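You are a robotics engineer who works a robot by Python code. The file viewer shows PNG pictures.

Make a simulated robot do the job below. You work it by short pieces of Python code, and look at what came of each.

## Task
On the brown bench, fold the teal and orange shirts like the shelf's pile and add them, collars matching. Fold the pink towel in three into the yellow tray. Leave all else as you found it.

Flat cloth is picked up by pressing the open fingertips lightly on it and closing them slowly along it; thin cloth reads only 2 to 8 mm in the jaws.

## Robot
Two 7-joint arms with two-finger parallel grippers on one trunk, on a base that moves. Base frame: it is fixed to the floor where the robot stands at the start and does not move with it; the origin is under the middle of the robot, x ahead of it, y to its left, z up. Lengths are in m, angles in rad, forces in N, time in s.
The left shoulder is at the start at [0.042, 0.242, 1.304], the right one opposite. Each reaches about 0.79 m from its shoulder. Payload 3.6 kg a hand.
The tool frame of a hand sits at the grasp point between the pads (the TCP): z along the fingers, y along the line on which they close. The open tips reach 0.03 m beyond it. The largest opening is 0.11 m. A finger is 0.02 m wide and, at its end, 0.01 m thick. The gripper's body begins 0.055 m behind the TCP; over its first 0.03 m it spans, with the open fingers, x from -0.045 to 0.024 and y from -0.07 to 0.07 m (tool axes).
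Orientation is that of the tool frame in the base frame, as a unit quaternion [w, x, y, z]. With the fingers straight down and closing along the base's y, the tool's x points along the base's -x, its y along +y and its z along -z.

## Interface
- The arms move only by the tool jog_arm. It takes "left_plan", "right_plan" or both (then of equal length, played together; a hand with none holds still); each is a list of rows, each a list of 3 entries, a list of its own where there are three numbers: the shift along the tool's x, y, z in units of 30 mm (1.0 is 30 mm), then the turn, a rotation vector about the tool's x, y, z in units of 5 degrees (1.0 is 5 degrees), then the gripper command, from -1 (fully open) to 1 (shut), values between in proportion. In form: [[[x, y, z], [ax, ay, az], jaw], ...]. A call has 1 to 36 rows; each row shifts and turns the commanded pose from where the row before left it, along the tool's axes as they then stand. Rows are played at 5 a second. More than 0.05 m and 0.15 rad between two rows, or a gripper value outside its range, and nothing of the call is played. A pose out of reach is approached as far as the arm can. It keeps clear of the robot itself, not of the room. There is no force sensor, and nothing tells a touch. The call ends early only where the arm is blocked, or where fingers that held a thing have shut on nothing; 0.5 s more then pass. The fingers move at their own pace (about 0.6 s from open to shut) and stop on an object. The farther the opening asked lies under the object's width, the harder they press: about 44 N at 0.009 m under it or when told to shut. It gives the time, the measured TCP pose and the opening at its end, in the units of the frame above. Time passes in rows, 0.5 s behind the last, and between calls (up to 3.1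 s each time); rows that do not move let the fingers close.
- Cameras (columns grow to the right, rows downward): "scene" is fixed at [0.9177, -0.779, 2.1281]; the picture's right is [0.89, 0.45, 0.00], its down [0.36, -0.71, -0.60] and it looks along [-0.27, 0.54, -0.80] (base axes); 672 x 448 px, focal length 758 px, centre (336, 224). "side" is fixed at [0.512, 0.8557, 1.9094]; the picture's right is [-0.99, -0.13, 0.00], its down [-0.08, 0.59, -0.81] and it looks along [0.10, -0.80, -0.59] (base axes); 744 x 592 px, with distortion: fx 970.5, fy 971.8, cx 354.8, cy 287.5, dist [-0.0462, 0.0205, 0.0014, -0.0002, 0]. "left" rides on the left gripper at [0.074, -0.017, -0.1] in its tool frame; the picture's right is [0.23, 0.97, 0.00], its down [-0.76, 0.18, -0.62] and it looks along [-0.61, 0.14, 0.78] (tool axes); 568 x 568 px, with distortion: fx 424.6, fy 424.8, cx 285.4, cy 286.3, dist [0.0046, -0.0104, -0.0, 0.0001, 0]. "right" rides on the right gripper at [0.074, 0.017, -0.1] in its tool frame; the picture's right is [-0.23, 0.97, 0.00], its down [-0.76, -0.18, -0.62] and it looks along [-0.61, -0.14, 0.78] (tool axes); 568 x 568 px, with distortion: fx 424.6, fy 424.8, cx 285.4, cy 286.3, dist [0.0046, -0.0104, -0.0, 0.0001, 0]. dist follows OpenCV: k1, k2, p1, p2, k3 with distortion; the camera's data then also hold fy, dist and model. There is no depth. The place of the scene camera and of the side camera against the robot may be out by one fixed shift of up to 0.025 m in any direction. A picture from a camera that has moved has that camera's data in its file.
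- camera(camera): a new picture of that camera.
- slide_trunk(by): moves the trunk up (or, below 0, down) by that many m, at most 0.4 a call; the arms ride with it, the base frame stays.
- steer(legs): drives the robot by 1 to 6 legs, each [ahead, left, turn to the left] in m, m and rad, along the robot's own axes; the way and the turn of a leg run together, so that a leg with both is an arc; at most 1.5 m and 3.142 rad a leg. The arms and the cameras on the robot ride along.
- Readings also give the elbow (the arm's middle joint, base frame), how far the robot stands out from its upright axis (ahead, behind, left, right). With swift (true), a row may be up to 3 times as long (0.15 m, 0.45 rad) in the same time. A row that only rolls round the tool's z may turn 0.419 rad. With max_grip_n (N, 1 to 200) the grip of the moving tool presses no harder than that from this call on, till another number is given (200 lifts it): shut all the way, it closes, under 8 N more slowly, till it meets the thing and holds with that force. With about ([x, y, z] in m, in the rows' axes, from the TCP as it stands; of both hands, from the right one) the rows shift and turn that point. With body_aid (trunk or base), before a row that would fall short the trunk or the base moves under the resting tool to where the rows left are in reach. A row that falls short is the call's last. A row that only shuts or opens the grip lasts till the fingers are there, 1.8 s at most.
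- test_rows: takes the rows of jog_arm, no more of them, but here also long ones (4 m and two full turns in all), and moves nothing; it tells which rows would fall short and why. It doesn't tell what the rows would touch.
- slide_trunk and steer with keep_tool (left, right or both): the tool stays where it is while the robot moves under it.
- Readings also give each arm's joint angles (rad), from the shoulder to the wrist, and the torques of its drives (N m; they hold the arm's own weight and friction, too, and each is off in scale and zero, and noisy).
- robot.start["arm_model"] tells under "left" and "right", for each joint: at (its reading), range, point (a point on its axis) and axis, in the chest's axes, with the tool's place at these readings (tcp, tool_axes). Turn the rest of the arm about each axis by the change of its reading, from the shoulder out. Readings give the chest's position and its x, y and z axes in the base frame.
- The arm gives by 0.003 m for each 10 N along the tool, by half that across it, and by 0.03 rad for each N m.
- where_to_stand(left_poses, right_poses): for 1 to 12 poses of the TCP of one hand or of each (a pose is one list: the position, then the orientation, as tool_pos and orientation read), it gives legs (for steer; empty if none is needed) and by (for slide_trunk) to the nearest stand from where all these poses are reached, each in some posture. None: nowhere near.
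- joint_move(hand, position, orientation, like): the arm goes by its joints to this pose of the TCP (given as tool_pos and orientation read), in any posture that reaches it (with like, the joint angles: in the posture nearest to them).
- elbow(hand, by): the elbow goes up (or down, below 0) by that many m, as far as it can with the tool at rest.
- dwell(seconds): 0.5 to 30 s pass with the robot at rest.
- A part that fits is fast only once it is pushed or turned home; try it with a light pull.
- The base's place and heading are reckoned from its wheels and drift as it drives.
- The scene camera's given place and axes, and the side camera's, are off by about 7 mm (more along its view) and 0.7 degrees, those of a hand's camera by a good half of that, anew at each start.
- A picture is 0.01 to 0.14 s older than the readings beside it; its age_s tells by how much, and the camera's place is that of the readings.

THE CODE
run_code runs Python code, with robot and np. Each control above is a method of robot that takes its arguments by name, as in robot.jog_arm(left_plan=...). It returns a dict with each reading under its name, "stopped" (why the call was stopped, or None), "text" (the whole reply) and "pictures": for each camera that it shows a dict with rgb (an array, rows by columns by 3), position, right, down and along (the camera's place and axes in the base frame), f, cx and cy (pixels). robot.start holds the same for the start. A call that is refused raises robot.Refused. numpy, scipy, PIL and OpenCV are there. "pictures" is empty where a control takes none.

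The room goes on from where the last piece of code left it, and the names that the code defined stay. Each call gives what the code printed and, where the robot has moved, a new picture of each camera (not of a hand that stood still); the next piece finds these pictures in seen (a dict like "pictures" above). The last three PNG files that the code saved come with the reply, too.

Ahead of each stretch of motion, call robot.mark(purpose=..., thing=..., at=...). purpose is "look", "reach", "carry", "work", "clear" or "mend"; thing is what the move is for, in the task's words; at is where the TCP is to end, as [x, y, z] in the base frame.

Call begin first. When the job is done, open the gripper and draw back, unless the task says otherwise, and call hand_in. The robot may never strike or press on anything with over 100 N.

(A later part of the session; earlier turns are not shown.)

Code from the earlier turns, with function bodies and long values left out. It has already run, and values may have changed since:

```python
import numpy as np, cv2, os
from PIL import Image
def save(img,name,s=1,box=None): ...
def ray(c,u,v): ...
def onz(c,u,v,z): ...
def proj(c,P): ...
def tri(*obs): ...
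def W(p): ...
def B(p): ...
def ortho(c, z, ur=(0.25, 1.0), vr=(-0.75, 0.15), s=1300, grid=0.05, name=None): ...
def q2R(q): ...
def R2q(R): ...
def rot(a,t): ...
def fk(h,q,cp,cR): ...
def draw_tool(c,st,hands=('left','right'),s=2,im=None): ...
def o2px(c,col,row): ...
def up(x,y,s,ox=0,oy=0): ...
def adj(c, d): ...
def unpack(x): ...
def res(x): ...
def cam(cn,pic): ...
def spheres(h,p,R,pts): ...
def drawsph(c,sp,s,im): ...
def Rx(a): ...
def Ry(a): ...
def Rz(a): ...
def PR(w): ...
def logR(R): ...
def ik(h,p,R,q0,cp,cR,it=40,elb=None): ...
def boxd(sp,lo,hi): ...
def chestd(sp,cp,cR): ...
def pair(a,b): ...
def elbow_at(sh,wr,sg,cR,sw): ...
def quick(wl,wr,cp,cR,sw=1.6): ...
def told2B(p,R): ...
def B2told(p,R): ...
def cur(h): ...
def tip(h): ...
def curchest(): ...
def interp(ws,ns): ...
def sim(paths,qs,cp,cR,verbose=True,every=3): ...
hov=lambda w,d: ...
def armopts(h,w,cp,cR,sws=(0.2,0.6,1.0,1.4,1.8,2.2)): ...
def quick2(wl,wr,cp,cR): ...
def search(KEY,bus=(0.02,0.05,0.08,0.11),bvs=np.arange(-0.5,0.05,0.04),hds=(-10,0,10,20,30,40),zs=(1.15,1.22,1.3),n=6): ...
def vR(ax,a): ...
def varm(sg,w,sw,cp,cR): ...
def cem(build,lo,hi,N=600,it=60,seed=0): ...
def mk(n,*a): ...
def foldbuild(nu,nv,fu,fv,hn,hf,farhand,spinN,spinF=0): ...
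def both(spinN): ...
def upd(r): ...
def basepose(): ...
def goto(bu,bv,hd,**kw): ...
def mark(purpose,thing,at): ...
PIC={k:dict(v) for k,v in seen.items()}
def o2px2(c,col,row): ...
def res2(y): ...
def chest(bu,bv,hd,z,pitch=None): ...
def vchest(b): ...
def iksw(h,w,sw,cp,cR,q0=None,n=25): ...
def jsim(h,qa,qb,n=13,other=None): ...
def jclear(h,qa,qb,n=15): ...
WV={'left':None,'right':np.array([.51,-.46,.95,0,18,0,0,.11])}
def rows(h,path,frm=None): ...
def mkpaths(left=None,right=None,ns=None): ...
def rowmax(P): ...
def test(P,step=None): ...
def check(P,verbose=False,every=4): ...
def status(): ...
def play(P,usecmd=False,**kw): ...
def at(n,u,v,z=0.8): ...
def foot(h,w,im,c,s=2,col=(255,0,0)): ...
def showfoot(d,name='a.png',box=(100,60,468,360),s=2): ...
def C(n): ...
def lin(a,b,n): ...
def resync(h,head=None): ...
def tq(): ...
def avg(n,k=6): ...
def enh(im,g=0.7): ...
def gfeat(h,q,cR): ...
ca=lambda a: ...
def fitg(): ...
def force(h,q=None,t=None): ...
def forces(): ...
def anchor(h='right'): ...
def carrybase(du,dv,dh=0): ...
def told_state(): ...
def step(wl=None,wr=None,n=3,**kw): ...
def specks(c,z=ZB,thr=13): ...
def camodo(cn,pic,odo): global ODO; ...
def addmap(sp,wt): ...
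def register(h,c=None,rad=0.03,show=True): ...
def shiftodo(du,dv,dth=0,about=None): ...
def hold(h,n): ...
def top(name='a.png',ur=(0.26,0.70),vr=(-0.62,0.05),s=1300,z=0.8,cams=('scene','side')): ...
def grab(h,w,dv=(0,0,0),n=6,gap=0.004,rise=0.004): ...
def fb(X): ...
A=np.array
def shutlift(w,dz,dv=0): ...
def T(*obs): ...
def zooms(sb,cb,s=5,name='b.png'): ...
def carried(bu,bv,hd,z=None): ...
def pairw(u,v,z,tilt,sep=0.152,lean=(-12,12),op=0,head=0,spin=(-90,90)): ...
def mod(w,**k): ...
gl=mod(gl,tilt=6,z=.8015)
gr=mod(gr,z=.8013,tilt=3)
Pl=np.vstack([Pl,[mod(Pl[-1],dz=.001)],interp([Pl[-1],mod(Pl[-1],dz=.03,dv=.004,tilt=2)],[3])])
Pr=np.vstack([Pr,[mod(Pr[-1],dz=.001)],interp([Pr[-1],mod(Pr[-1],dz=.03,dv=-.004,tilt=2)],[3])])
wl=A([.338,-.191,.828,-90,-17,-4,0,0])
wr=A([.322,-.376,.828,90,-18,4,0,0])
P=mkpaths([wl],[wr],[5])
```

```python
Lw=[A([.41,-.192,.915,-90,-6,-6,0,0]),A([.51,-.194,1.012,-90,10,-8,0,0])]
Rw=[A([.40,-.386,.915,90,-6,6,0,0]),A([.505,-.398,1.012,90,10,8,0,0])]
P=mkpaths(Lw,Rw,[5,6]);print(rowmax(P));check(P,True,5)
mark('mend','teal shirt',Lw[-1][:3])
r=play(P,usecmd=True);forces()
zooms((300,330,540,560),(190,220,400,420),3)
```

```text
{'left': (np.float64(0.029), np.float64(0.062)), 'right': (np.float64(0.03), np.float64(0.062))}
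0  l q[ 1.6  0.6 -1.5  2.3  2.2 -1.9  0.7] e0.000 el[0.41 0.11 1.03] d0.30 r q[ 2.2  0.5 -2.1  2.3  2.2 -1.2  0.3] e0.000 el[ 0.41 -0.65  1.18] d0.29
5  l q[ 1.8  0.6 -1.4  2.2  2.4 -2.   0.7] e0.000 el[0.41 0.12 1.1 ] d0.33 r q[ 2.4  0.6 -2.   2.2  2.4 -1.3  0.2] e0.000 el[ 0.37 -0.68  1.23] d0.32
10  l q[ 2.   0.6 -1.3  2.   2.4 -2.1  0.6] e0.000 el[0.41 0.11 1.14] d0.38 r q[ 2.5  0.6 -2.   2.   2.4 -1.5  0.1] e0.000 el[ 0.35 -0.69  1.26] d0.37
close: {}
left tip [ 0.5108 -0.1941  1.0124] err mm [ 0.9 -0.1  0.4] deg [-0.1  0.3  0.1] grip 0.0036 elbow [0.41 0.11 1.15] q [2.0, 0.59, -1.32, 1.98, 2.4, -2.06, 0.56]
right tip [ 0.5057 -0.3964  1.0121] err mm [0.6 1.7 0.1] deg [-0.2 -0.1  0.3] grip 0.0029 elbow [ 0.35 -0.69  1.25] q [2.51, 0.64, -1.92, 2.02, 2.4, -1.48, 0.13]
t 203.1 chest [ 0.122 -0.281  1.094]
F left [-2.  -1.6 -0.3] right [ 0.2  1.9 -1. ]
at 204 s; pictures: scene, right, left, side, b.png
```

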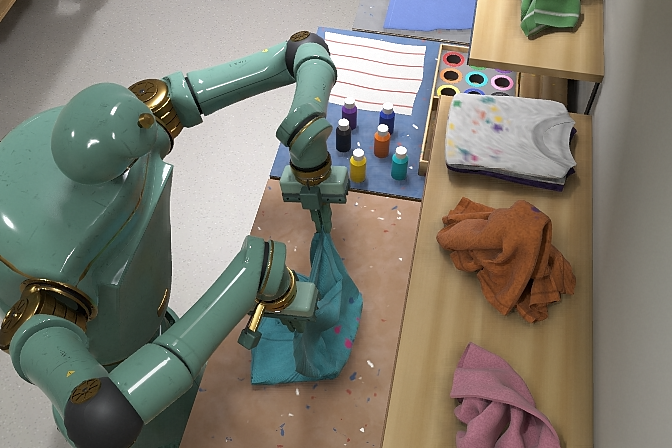

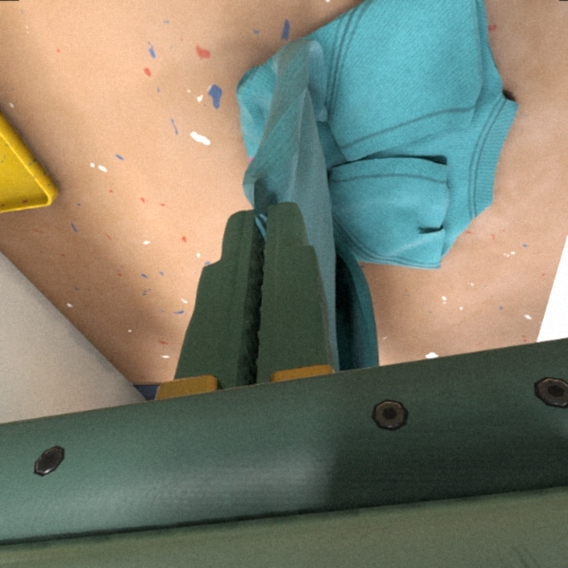

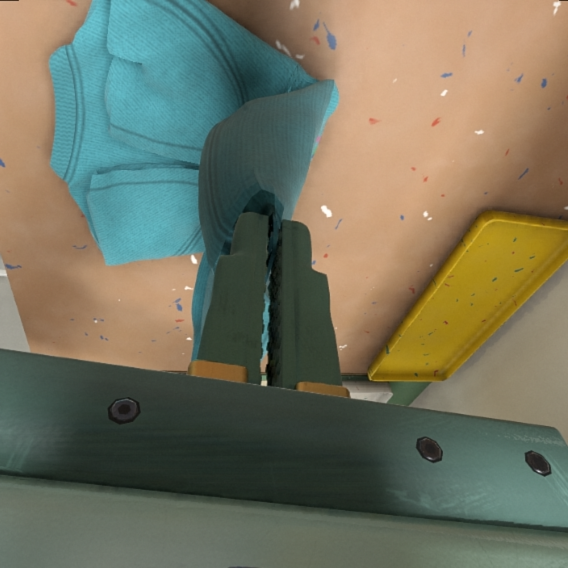

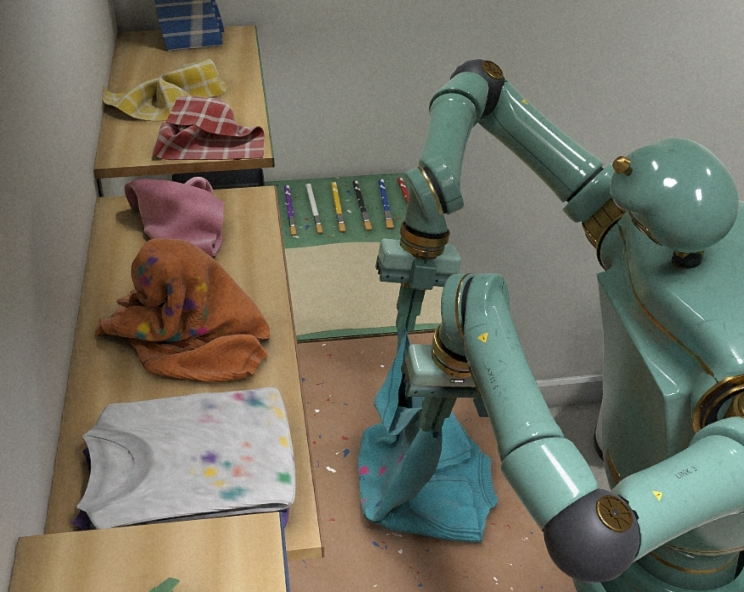

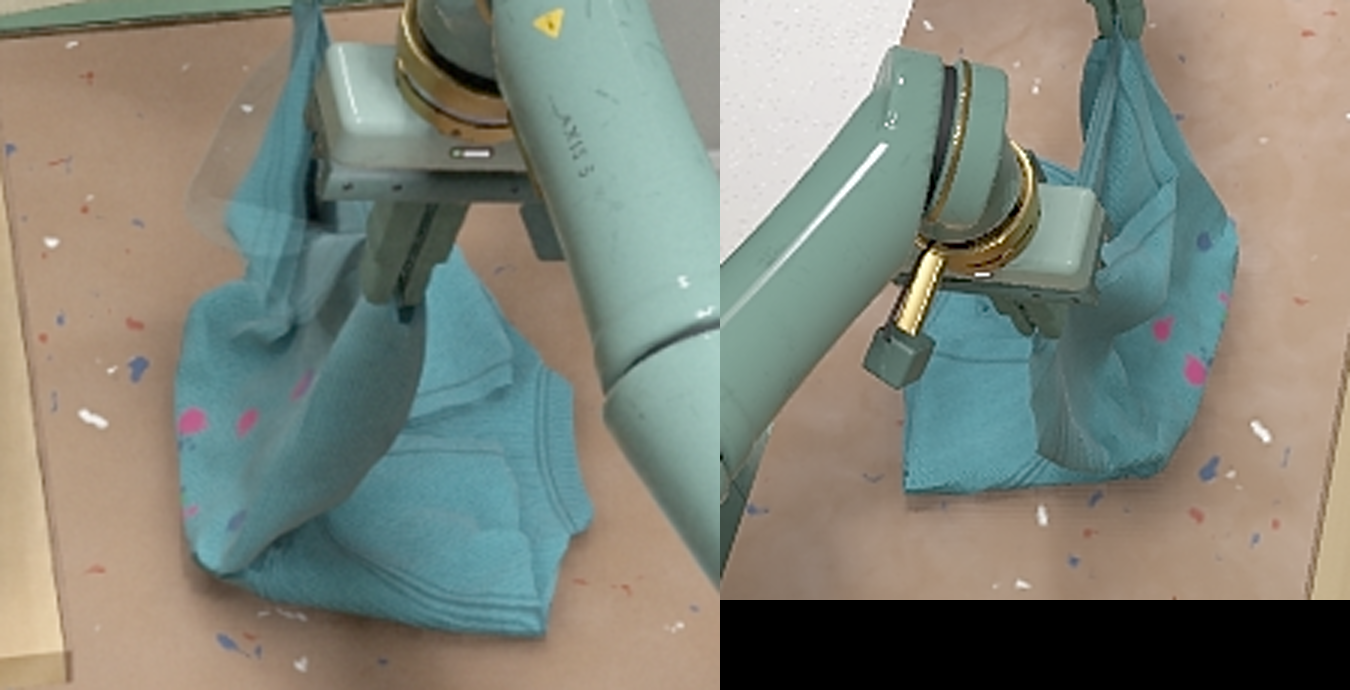

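```python
mark('mend','teal shirt',[.775,-.195,.83])
u,v,h=basepose();r=carrybase(0.06,0,0)
for h in WV: resync(h)
Lw=[A([.675,-.195,.935,-90,28,-8,0,0]),A([.782,-.195,.835,-90,28,-8,0,0])]
Rw=[A([.67,-.393,.935,90,28,8,0,0]),A([.772,-.393,.838,90,28,8,0,0])]
P=mkpaths(Lw,Rw,[6,6]);print(rowmax(P));check(P,True,3);test(P)
```

```text
base [ 0.096 -0.278 -0.636]
{'left': (np.float64(0.032), np.float64(0.076)), 'right': (np.float64(0.031), np.float64(0.075))}
0  l q[ 2.   0.6 -1.3  2.   2.3 -2.   0.6] e0.000 el[0.48 0.11 1.14] d0.38 r q[ 2.5  0.6 -1.9  2.   2.4 -1.5  0.1] e0.000 el[ 0.41 -0.69  1.25] d0.37
3  l q[ 1.8  0.6 -1.3  2.   1.9 -2.   0.5] e0.000 el[0.48 0.11 1.09] d0.37 r q[ 2.4  0.6 -2.   2.   1.9 -1.3  0.2] e0.000 el[ 0.43 -0.68  1.23] d0.36
6  l q[ 1.6  0.5 -1.3  1.8  1.6 -1.9  0.3] e0.000 el[0.48 0.09 1.04] d0.41 r q[ 2.2  0.6 -2.   1.9  1.7 -1.2  0.2] e0.000 el[ 0.46 -0.67  1.19] d0.40
9  l q[ 1.5  0.4 -1.2  1.5  1.4 -1.7 -0. ] e0.000 el[0.49 0.06 1.  ] d0.47 r q[ 2.   0.5 -2.   1.6  1.6 -1.1  0. ] e0.000 el[ 0.49 -0.64  1.14] d0.46
11  l q[ 1.5  0.4 -1.2  1.4  1.4 -1.6 -0.1] e0.000 el[0.49 0.05 1.  ] d0.50 r q[ 2.   0.4 -2.   1.5  1.6 -1.  -0.1] e0.000 el[ 0.49 -0.63  1.12] d0.48
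close: {('left', 'shelf'): (0.003, 8), ('right', 'shelf'): (0.008, 8)}
test (step 1): every row is in reach {'left': (np.float64(0.032), np.float64(0.076)), 'right': (np.float64(0.031), np.float64(0.075))}
at 206 s; pictures: scene, right, left, side
```

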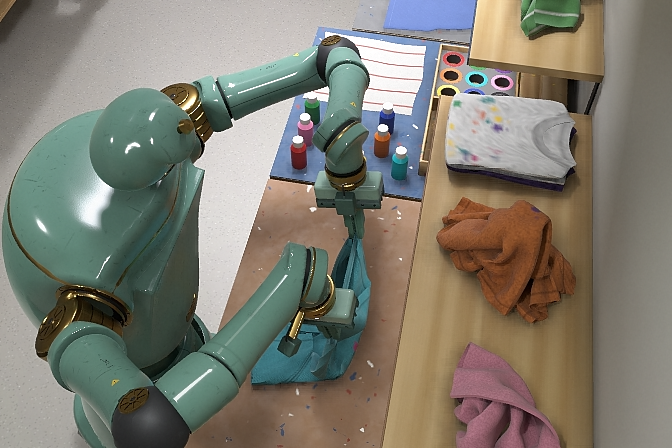

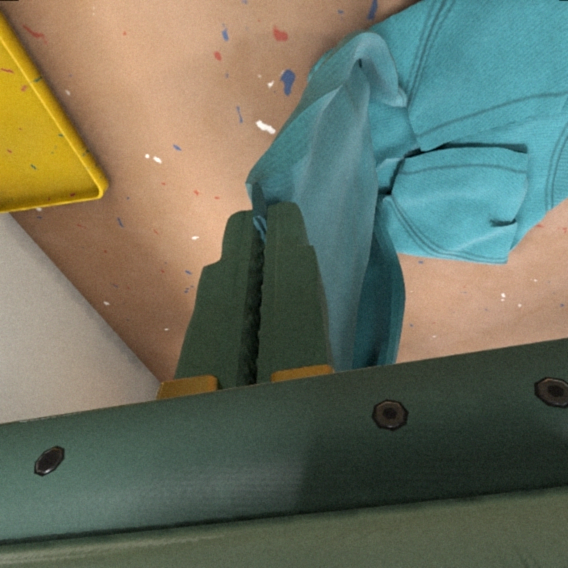

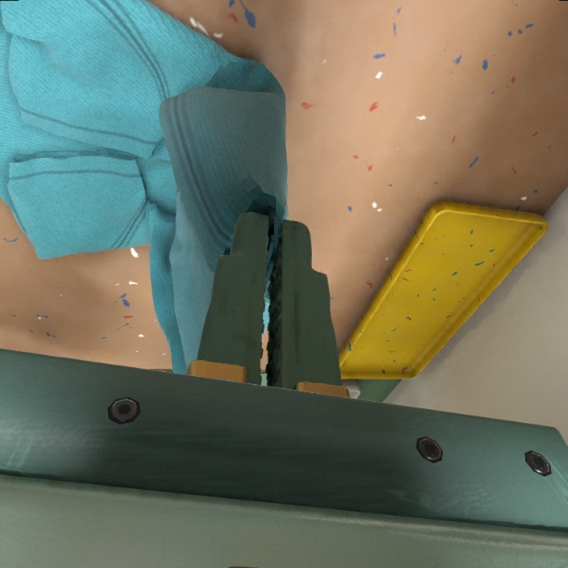

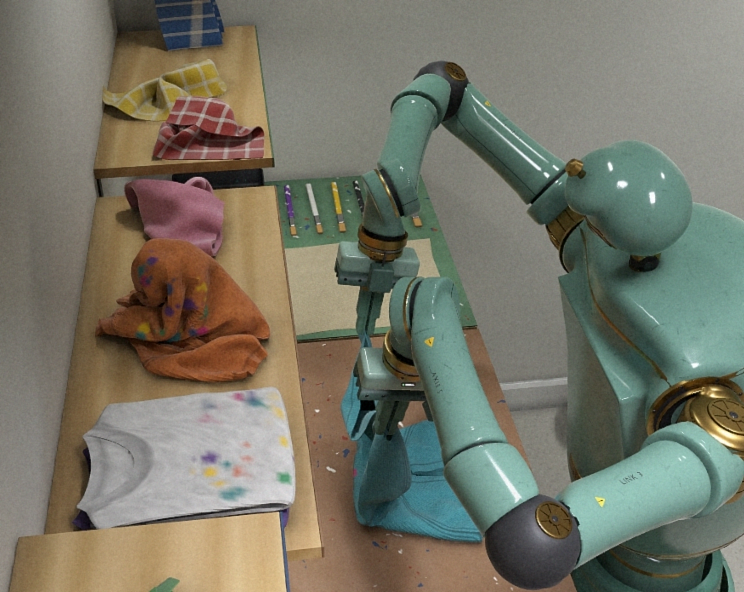

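```python
Lw=[A([.665,-.195,.915,-90,38,-8,0,0]),A([.784,-.195,.830,-90,40,-8,0,0])]
Rw=[A([.66,-.393,.915,90,38,8,0,0]),A([.772,-.393,.838,90,41,8,0,0])]
P=mkpaths(Lw,Rw,[6,6]);print(rowmax(P));check(P,True,3)
```

```text
{'left': (np.float64(0.032), np.float64(0.117)), 'right': (np.float64(0.03), np.float64(0.115))}
0  l q[ 2.   0.6 -1.3  2.   2.3 -2.   0.6] e0.000 el[0.48 0.11 1.14] d0.37 r q[ 2.5  0.6 -1.9  2.   2.3 -1.4  0.1] e0.000 el[ 0.41 -0.69  1.25] d0.36
3  l q[ 1.8  0.6 -1.3  2.1  1.8 -2.   0.6] e0.000 el[0.48 0.11 1.08] d0.34 r q[ 2.4  0.6 -2.   2.2  1.7 -1.3  0.4] e0.000 el[ 0.43 -0.69  1.23] d0.33
6  l q[ 1.5  0.6 -1.3  2.   1.3 -1.8  0.4] e0.000 el[0.47 0.1  1.02] d0.37 r q[ 2.2  0.6 -2.1  2.1  1.3 -1.2  0.5] e0.000 el[ 0.46 -0.67  1.18] d0.36
9  l q[ 1.5  0.5 -1.3  1.7  1.1 -1.5  0.1] e0.000 el[0.48 0.08 0.99] d0.44 r q[ 2.   0.5 -2.1  1.8  1.2 -1.   0.4] e0.000 el[ 0.48 -0.65  1.14] d0.43
11  l q[ 1.4  0.5 -1.3  1.6  1.1 -1.4  0.1] e0.000 el[0.48 0.07 0.99] d0.47 r q[ 2.   0.4 -2.1  1.7  1.1 -1.   0.3] e0.000 el[ 0.49 -0.64  1.13] d0.45
close: {('left', 'shelf'): (0.043, 2), ('right', 'shelf'): (0.048, 3)}
at 206 s; pictures: none, as the robot has not moved
```

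```python
r=play(P);forces()
top('a.png',(0.32,0.70),(-0.50,-0.08),1500,0.805)
```

```text
left tip [ 0.7831 -0.1961  0.8304] err mm [-0.7 -0.8  0.5] deg [-0.3  0.4 -0.4] grip 0.0036 elbow [0.48 0.07 0.99] q [1.46, 0.46, -1.35, 1.57, 1.08, -1.42, 0.05]
right tip [ 0.7714 -0.3925  0.8379] err mm [-0.5  0.4 -0. ] deg [0.1 0.2 0.3] grip 0.0029 elbow [ 0.49 -0.64  1.12] q [1.98, 0.46, -2.08, 1.65, 1.15, -0.98, 0.33]
t 209.7 chest [ 0.182 -0.281  1.094]
F left [-4.8 -1.8  0.2] right [ 0.1  1.6 -0.9]
at 210 s; pictures: scene, right, left, side, a.png
```

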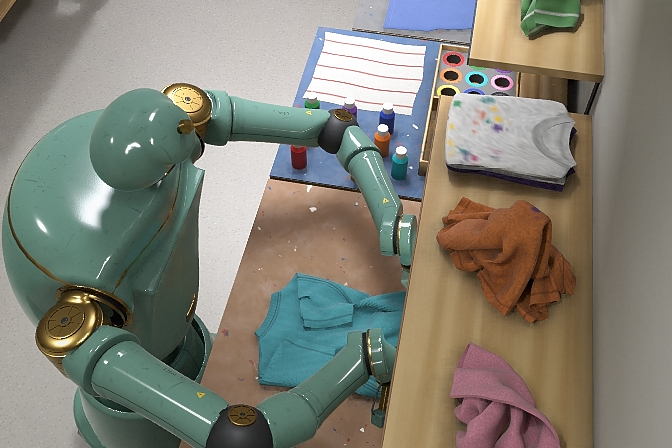

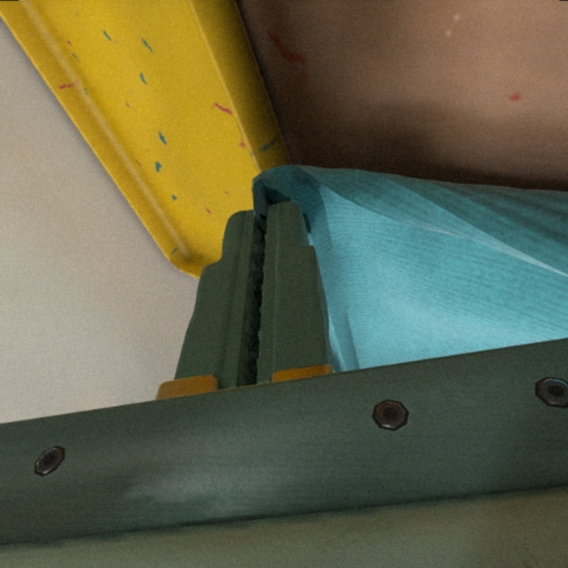

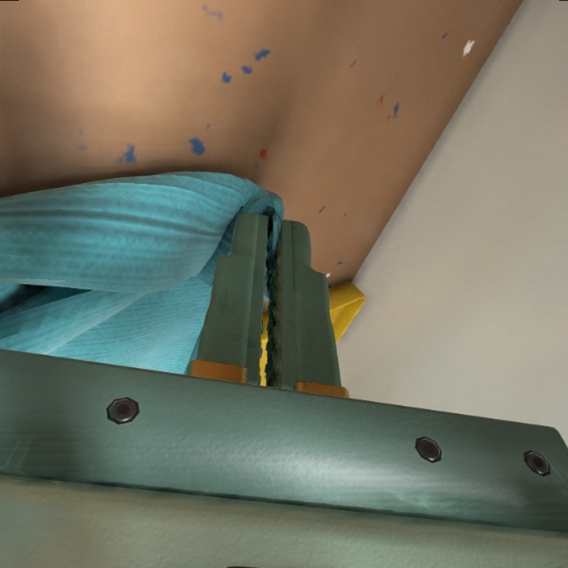

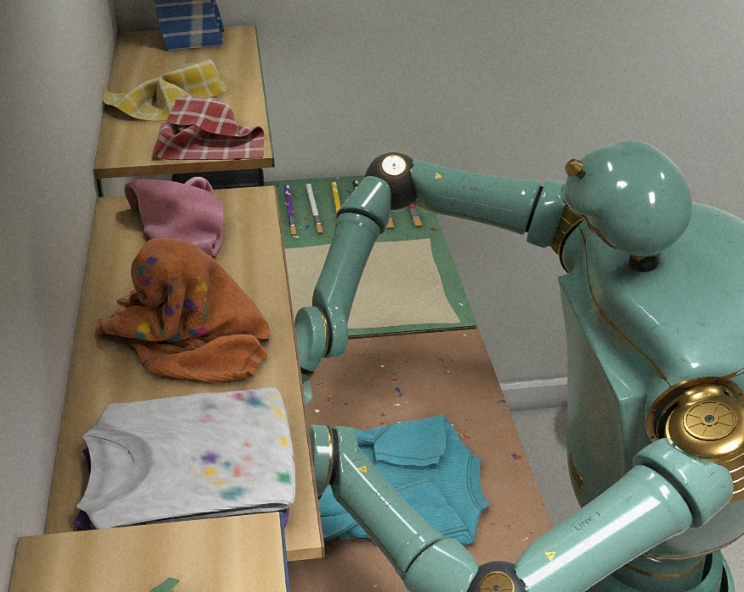

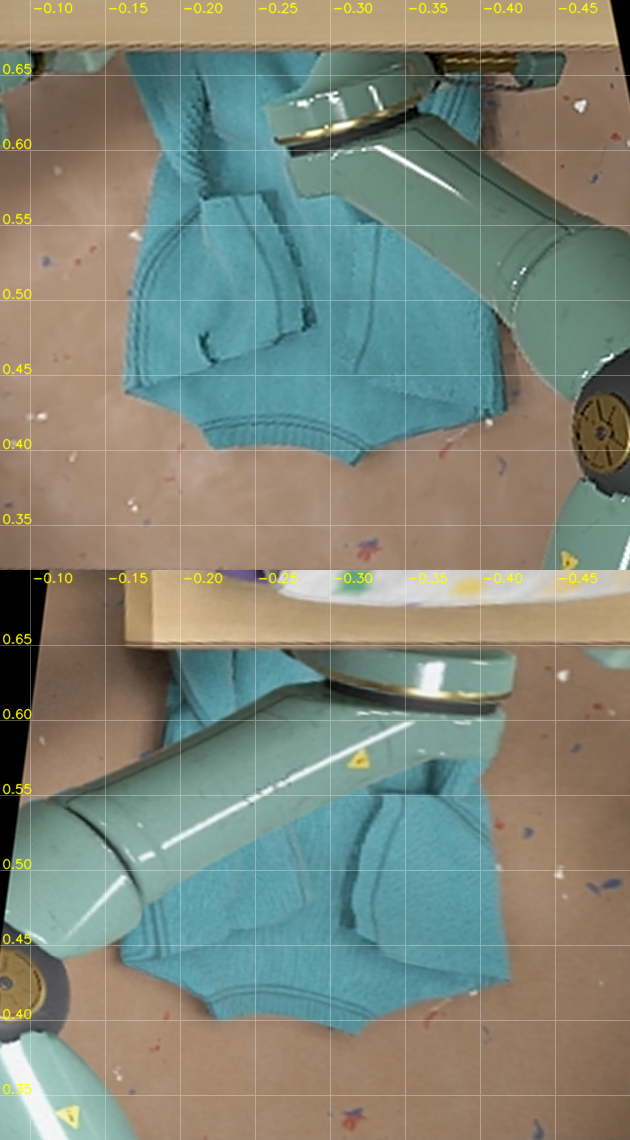

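```python
l0=WV['left'].copy()
Lw=[mod(l0,du=.008,z=.817,tilt=34),mod(l0,du=.018,z=.817,tilt=30,op=.03),mod(l0,du=.040,z=.822,tilt=32,op=.035),mod(l0,du=.02,z=.865,tilt=42,op=.035),A([.64,-.21,.885,-90,28,-8,0,.035]),A([.50,-.255,.855,-90,0,-5,0,.035])]
ns=[2,2,2,3,6,7]
P={'left':interp([l0]+Lw,ns),'right':hold('right',sum(ns))};print(rowmax(P));check(P,True,4)
```

```text
{'left': (np.float64(0.032), np.float64(0.094)), 'right': (np.float64(0.001), np.float64(0.007))}
0  l q[ 1.5  0.4 -1.3  1.5  1.1 -1.4  0. ] e0.000 el[0.48 0.06 0.99] d0.48 r q[ 2.   0.5 -2.1  1.6  1.1 -1.   0.3] e0.000 el[ 0.49 -0.64  1.12] d0.45
4  l q[ 1.5  0.3 -1.3  1.2  1.3 -1.4 -0.2] e0.000 el[0.5  0.03 1.  ] d0.52 r q[ 2.   0.5 -2.1  1.6  1.1 -1.   0.3] e0.000 el[ 0.49 -0.64  1.12] d0.45
8  l q[ 1.5  0.4 -1.3  1.5  1.1 -1.4  0. ] e0.000 el[0.49 0.06 1.01] d0.48 r q[ 2.   0.5 -2.1  1.6  1.1 -1.   0.3] e0.000 el[ 0.49 -0.64  1.12] d0.45
12  l q[ 1.6  0.5 -1.3  1.9  1.4 -1.8  0.3] e0.000 el[0.48 0.09 1.02] d0.40 r q[ 2.   0.5 -2.1  1.6  1.1 -1.   0.3] e0.000 el[ 0.49 -0.64  1.12] d0.45
16  l q[ 1.6  0.5 -1.4  2.1  1.8 -1.9  0.6] e0.000 el[0.49 0.09 1.05] d0.35 r q[ 2.   0.5 -2.1  1.6  1.1 -1.   0.3] e0.000 el[ 0.49 -0.64  1.12] d0.45
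20  l q[ 1.7  0.4 -1.5  2.1  2.1 -1.9  0.7] e0.000 el[0.5  0.06 1.05] d0.35 r q[ 2.   0.5 -2.1  1.6  1.1 -1.   0.3] e0.000 el[ 0.49 -0.64  1.12] d0.45
21  l q[ 1.7  0.4 -1.5  2.1  2.1 -1.9  0.7] e0.000 el[0.5  0.05 1.05] d0.36 r q[ 2.   0.5 -2.1  1.6  1.1 -1.   0.3] e0.000 el[ 0.49 -0.64  1.12] d0.45
close: {('left', 'shelf'): (0.028, 9)}
at 210 s; pictures: none, as the robot has not moved
```

```python
mark('mend','teal shirt',Lw[-1][:3])
r=play({h:P[h][:15] for h in P},usecmd=True)
picmid=robot.camera(camera='left')['pictures']['left']
r=play({h:P[h][15:] for h in P},usecmd=True);forces()
ims=[ortho(cam('left',picmid),0.803,(0.36,0.86),(-0.45,-0.10),1500),ortho(C('left'),0.803,(0.36,0.86),(-0.45,-0.10),1500)]
Image.fromarray(np.hstack(ims)).save('a.png');save(picmid['rgb'],'b.png',1.5)
```

```text
left tip [ 0.6391 -0.2094  0.8849] err mm [-1.1  0.5 -0.1] deg [ 0.1 -0.3  0. ] grip 0.0338 elbow [0.48 0.1  1.04] q [1.6, 0.56, -1.38, 2.06, 1.56, -1.87, 0.51]
right tip [ 0.7714 -0.393   0.838 ] err mm [-0.4 -0.1  0.1] deg [0.  0.3 0.3] grip 0.0029 elbow [ 0.49 -0.64  1.12] q [1.98, 0.45, -2.08, 1.65, 1.14, -0.98, 0.33]
t 213.3 chest [ 0.182 -0.281  1.094]
left tip [ 0.4992 -0.2547  0.8549] err mm [-0.8  0.2 -0.1] deg [ 0.   0.1 -0.1] grip 0.0338 elbow [0.5  0.05 1.05] q [1.68, 0.4, -1.48, 2.08, 2.09, -1.92, 0.72]
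right tip [ 0.7714 -0.393   0.838 ] err mm [-0.4 -0.1  0.1] deg [0.  0.3 0.3] grip 0.0029 elbow [ 0.49 -0.64  1.12] q [1.98, 0.45, -2.08, 1.65, 1.14, -0.98, 0.33]
t 215.2 chest [ 0.182 -0.281  1.094]
F left [-1.3  1.   1.3] right [-1.1 -0.7  0.6]
at 215 s; pictures: scene, left, side, a.png, b.png
```

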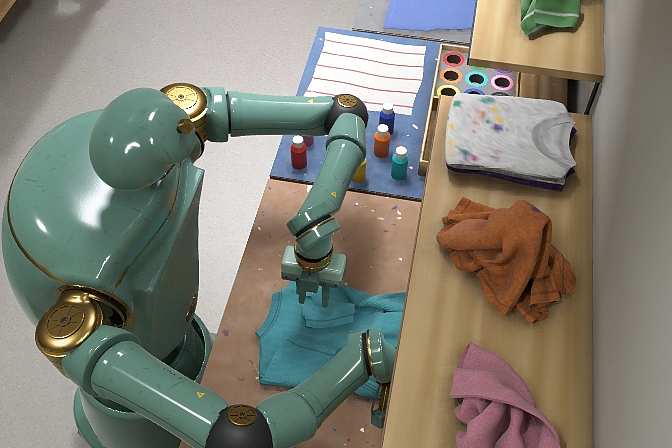

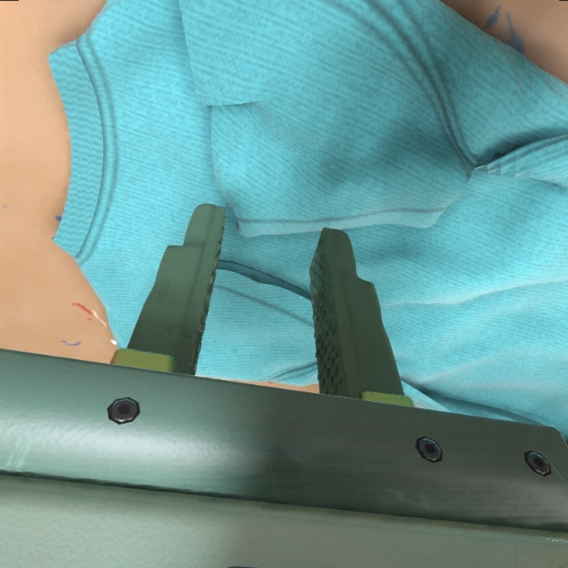

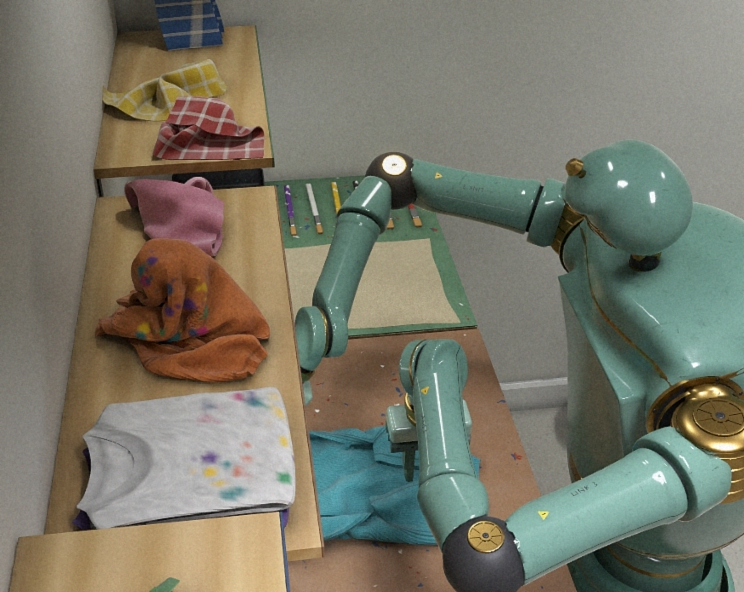

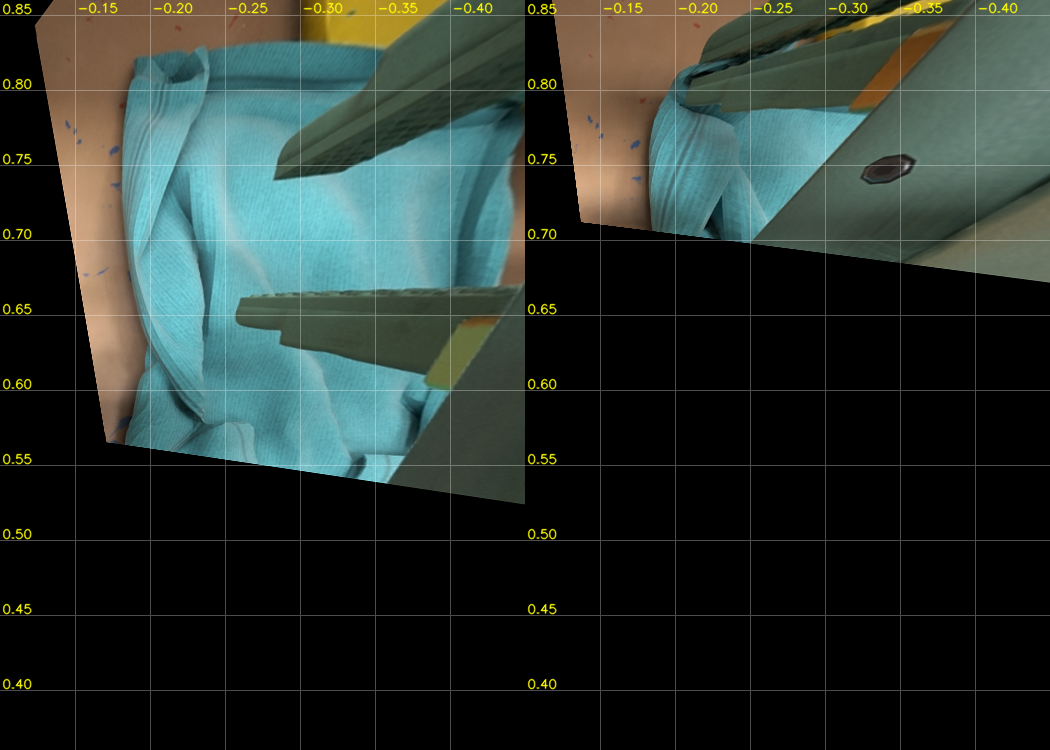

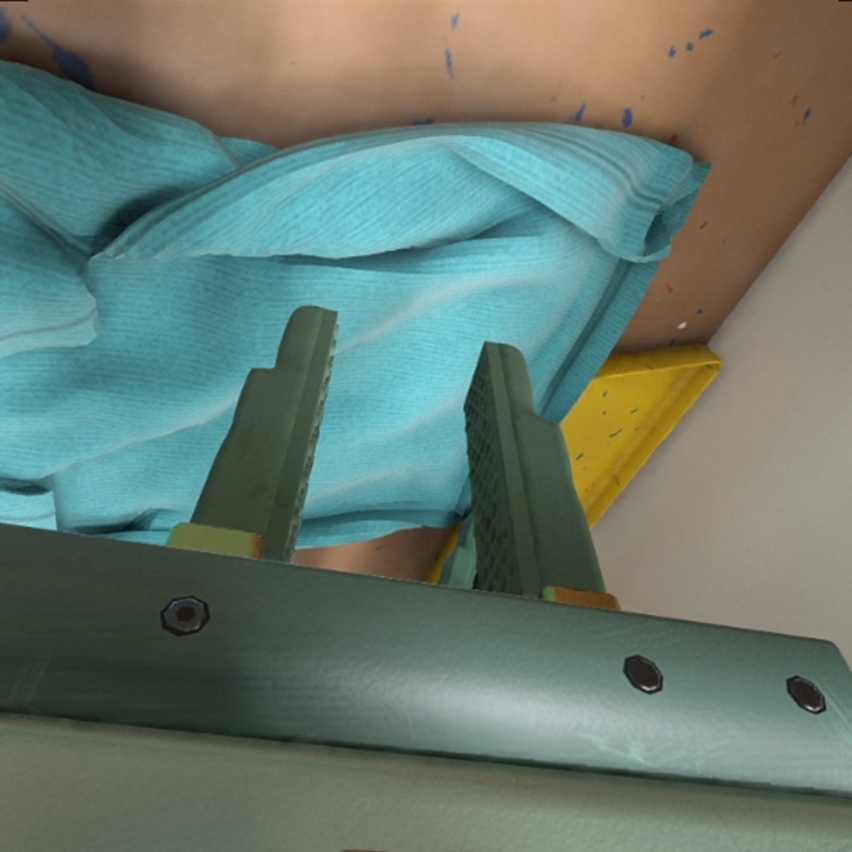

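```python
def C(n):
    PIC[n]=robot.camera(camera=n)['pictures'][n]
    return cam(n,PIC[n])
ims=[ortho(C('left'),0.806,(0.36,0.66),(-0.42,-0.14),2400,grid=0.02)]
Image.fromarray(np.hstack(ims)).save('a.png')
print('L cuff near corner',T(('left',241,234),('scene',302,329)))
print('L cuff far corner',T(('left',437,225),('scene',351,324)))
print('armpit',T(('left',472,172),('scene',354,306)))
print('crumple',T(('left',207,104),('scene',300,300)))
gl=A([.505,-.258,.805,-90,0,-3,0,.04])
showfoot({'left':gl},'b.png',box=(120,20,500,340))
```

```text
L cuff near corner (array([ 0.484, -0.29 ,  0.808]), [0.0041, 0.0041])
L cuff far corner (array([ 0.575, -0.261,  0.811]), [0.0032, 0.0032])
armpit (array([ 0.573, -0.227,  0.822]), [0.0014, 0.0014])
crumple (array([ 0.464, -0.229,  0.811]), [0.0018, 0.0018])
at 215 s; pictures: a.png, b.png
```

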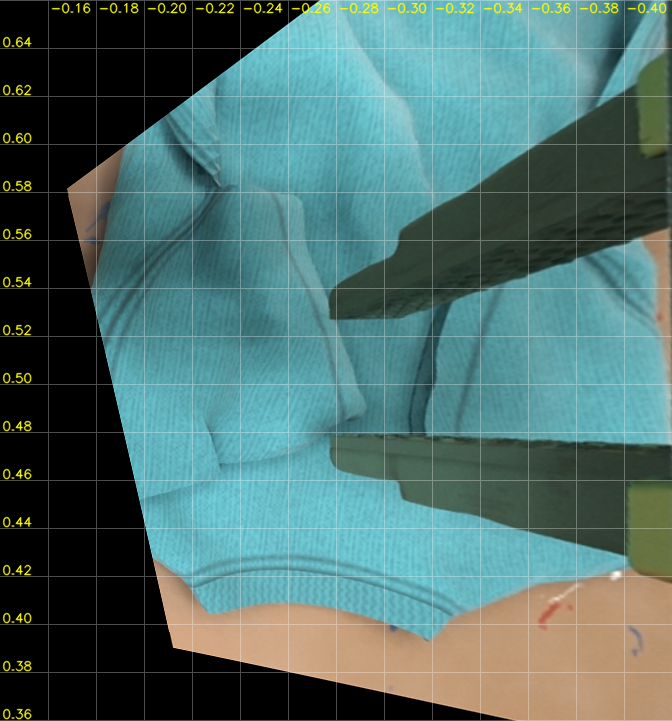

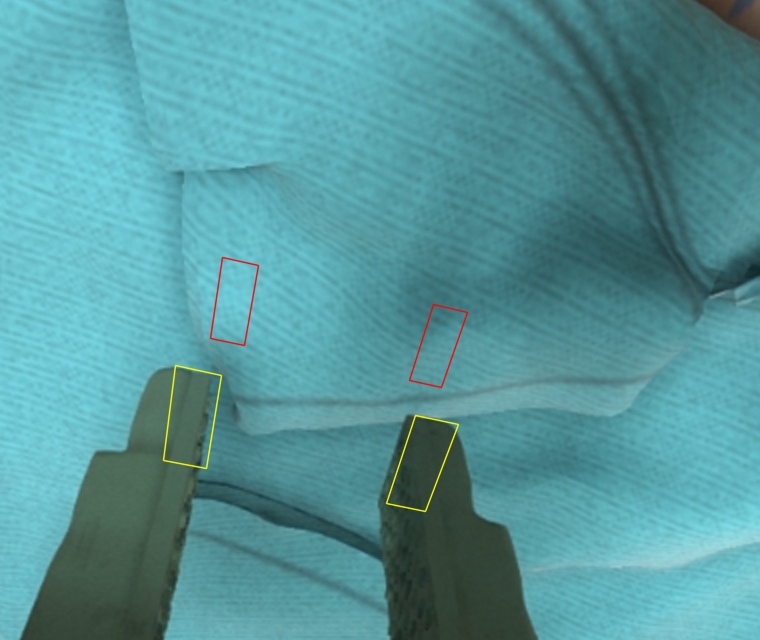

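```python
gl=A([.492,-.262,.8028,-90,0,-2,0,.048])
a=interp([WV['left'],gl],[4]);b=grab('left',gl,(.006,0,.0003),6,.005,.003);c=interp([b[-1],mod(b[-1],dz=.018,dv=-.012)],[3])
Pl=np.vstack([a,b,[mod(b[-1],dz=.0005)],c]);P={'left':Pl,'right':hold('right',len(Pl))};check(P)
mark('mend','teal shirt',Pl[-1][:3])
r=play(P,usecmd=True);forces()
```

```text
close: {}
left tip [ 0.4976 -0.2743  0.8244] err mm [-0.4 -0.2  0.3] deg [-0.   0.  -0.1] grip 0.0022 elbow [0.51 0.02 1.04] q [1.65, 0.3, -1.56, 2.0, 2.02, -1.91, 0.74]
right tip [ 0.7712 -0.393   0.838 ] err mm [-0.7 -0.1  0.1] deg [0.  0.3 0.3] grip 0.0029 elbow [ 0.49 -0.64  1.12] q [1.98, 0.45, -2.08, 1.65, 1.14, -0.98, 0.33]
t 218.8 chest [ 0.182 -0.281  1.094]
F left [-0.9  0.7  1.9] right [-1.1 -0.9  0.5]
at 219 s; pictures: scene, left, side
```

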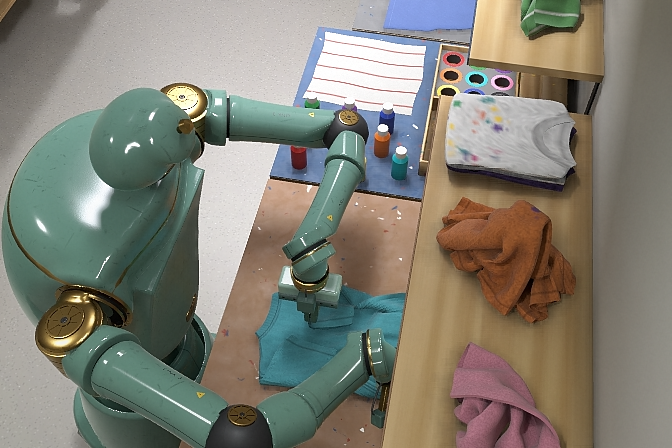

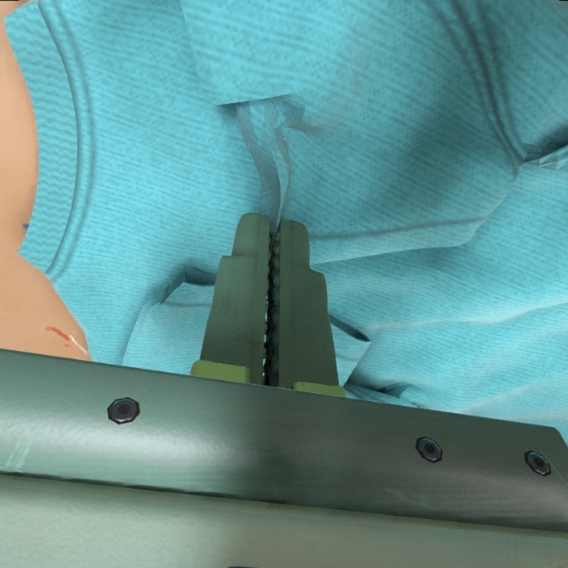

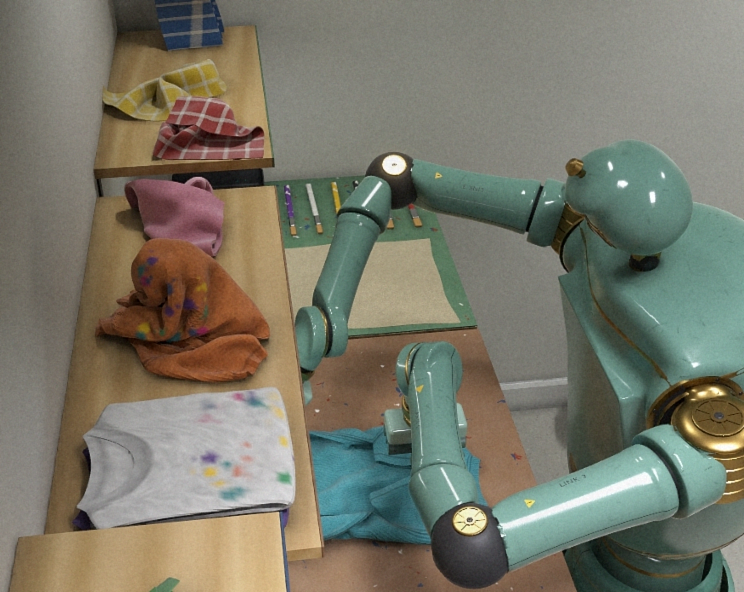

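```python
l0=WV['left'].copy()
Lw=[mod(l0,u=.492,v=-.296,z=.822),mod(l0,u=.487,v=-.310,z=.811)]
P={'left':interp([l0]+Lw,[3,2]),'right':hold('right',5)};check(P)
mark('mend','teal shirt',Lw[-1][:3])
r=play(P,usecmd=True);forces()
top('a.png',(0.34,0.68),(-0.45,-0.12),1800,0.805)
```

```text
close: {}
left tip [ 0.4866 -0.3099  0.8108] err mm [-0.4  0.2 -0.2] deg [-0.1  0.1 -0.1] grip 0.0025 elbow [ 0.51 -0.01  1.03] q [1.62, 0.19, -1.58, 1.93, 1.98, -1.9, 0.79]
right tip [ 0.7712 -0.3928  0.838 ] err mm [-0.7  0.1  0.1] deg [0.  0.3 0.3] grip 0.0029 elbow [ 0.49 -0.64  1.12] q [1.98, 0.46, -2.08, 1.65, 1.15, -0.99, 0.33]
t 220.4 chest [ 0.183 -0.281  1.093]
F left [-1.1  1.1  1.5] right [-1.3 -1.   0.6]
at 220 s; pictures: scene, left, side, a.png
```

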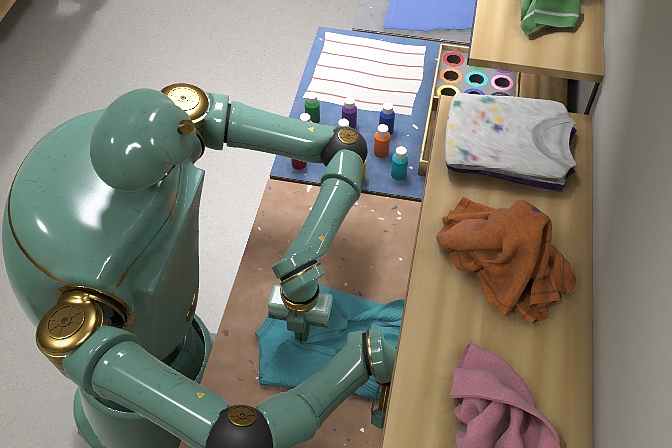

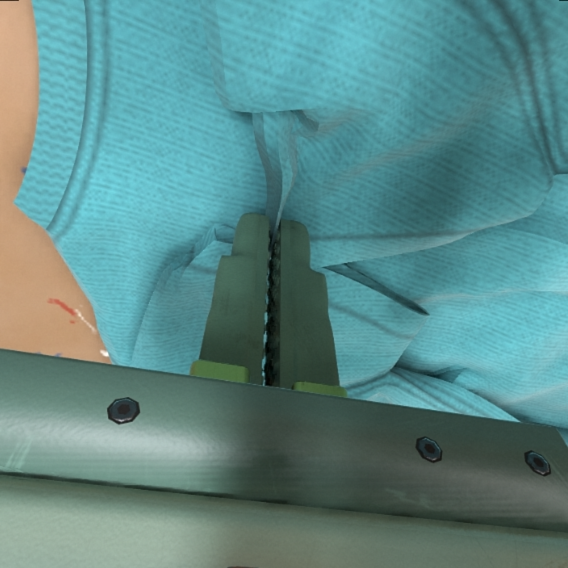

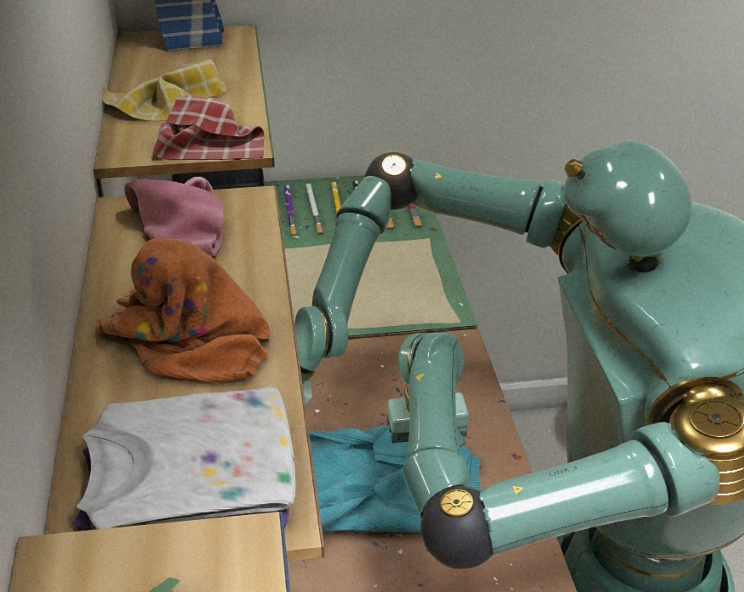

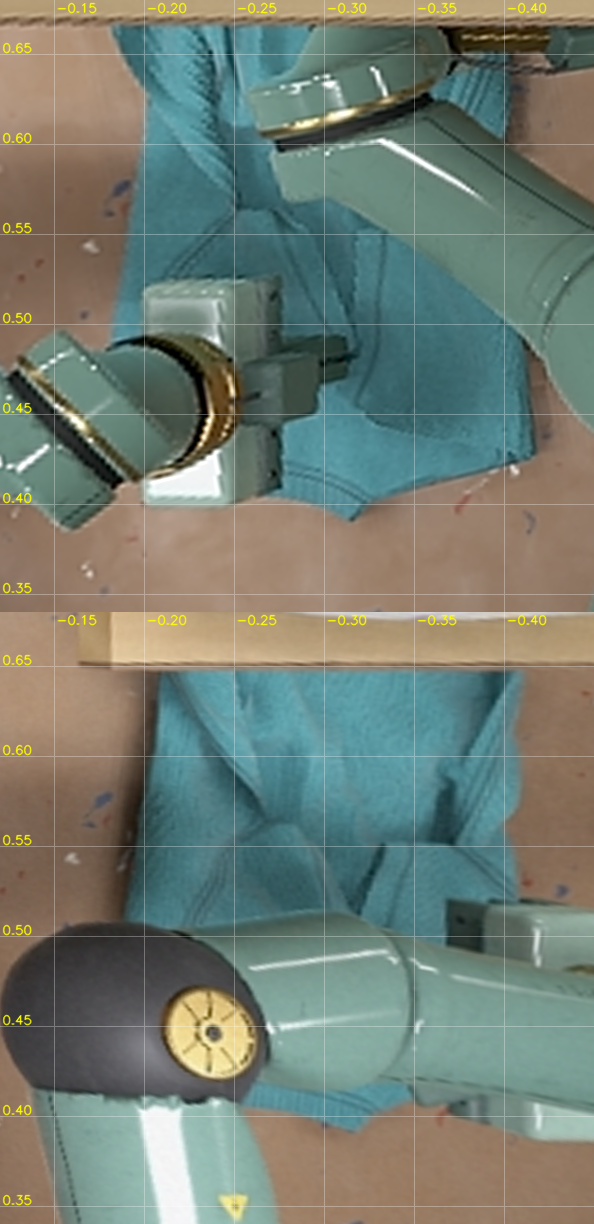

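```python
l0=WV['left'].copy()
Lw=[mod(l0,dz=.001,op=.026),mod(l0,du=-.004,dv=-.006,z=.838,op=.036),A([.459,-.352,.835,-90,0,-2,0,.046])]
ns=[2,3,3]
P={'left':interp([l0]+Lw,ns),'right':hold('right',sum(ns))};check(P,True,7)
mark('mend','teal shirt',Lw[-1][:3])
r=play(P,usecmd=True);forces()
ortho(C('left'),0.806,(0.36,0.66),(-0.46,-0.2),2400,grid=0.02,name='a.png')
gl=A([.459,-.352,.8028,-90,0,-2,0,.046])
showfoot({'left':gl},'b.png',box=(120,20,500,340))
```

```text
0  l q[ 1.6  0.2 -1.6  1.9  2.  -1.9  0.8] e0.000 el[ 0.51 -0.01  1.03] d0.39 r q[ 2.   0.5 -2.1  1.7  1.1 -1.   0.3] e0.000 el[ 0.49 -0.64  1.12] d0.45
7  l q[ 1.7  0.  -1.6  1.9  2.1 -1.9  0.9] e0.000 el[ 0.51 -0.06  1.05] d0.40 r q[ 2.   0.5 -2.1  1.7  1.1 -1.   0.3] e0.000 el[ 0.49 -0.64  1.12] d0.45
close: {'pair': (0.069, 5)}
left tip [ 0.4586 -0.3518  0.8351] err mm [-0.4  0.3  0.1] deg [-0.  0.  0.] grip 0.0446 elbow [ 0.51 -0.06  1.05] q [1.69, 0.04, -1.58, 1.9, 2.05, -1.91, 0.91]
right tip [ 0.7712 -0.3931  0.8377] err mm [-0.6 -0.2 -0.2] deg [0.  0.3 0.3] grip 0.0029 elbow [ 0.49 -0.64  1.12] q [1.98, 0.45, -2.08, 1.65, 1.14, -0.98, 0.33]
t 222.8 chest [ 0.182 -0.281  1.095]
F left [-0.8  1.   0.7] right [-0.2 -1.  -0.4]
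at 223 s; pictures: scene, left, side, a.png, b.png
```

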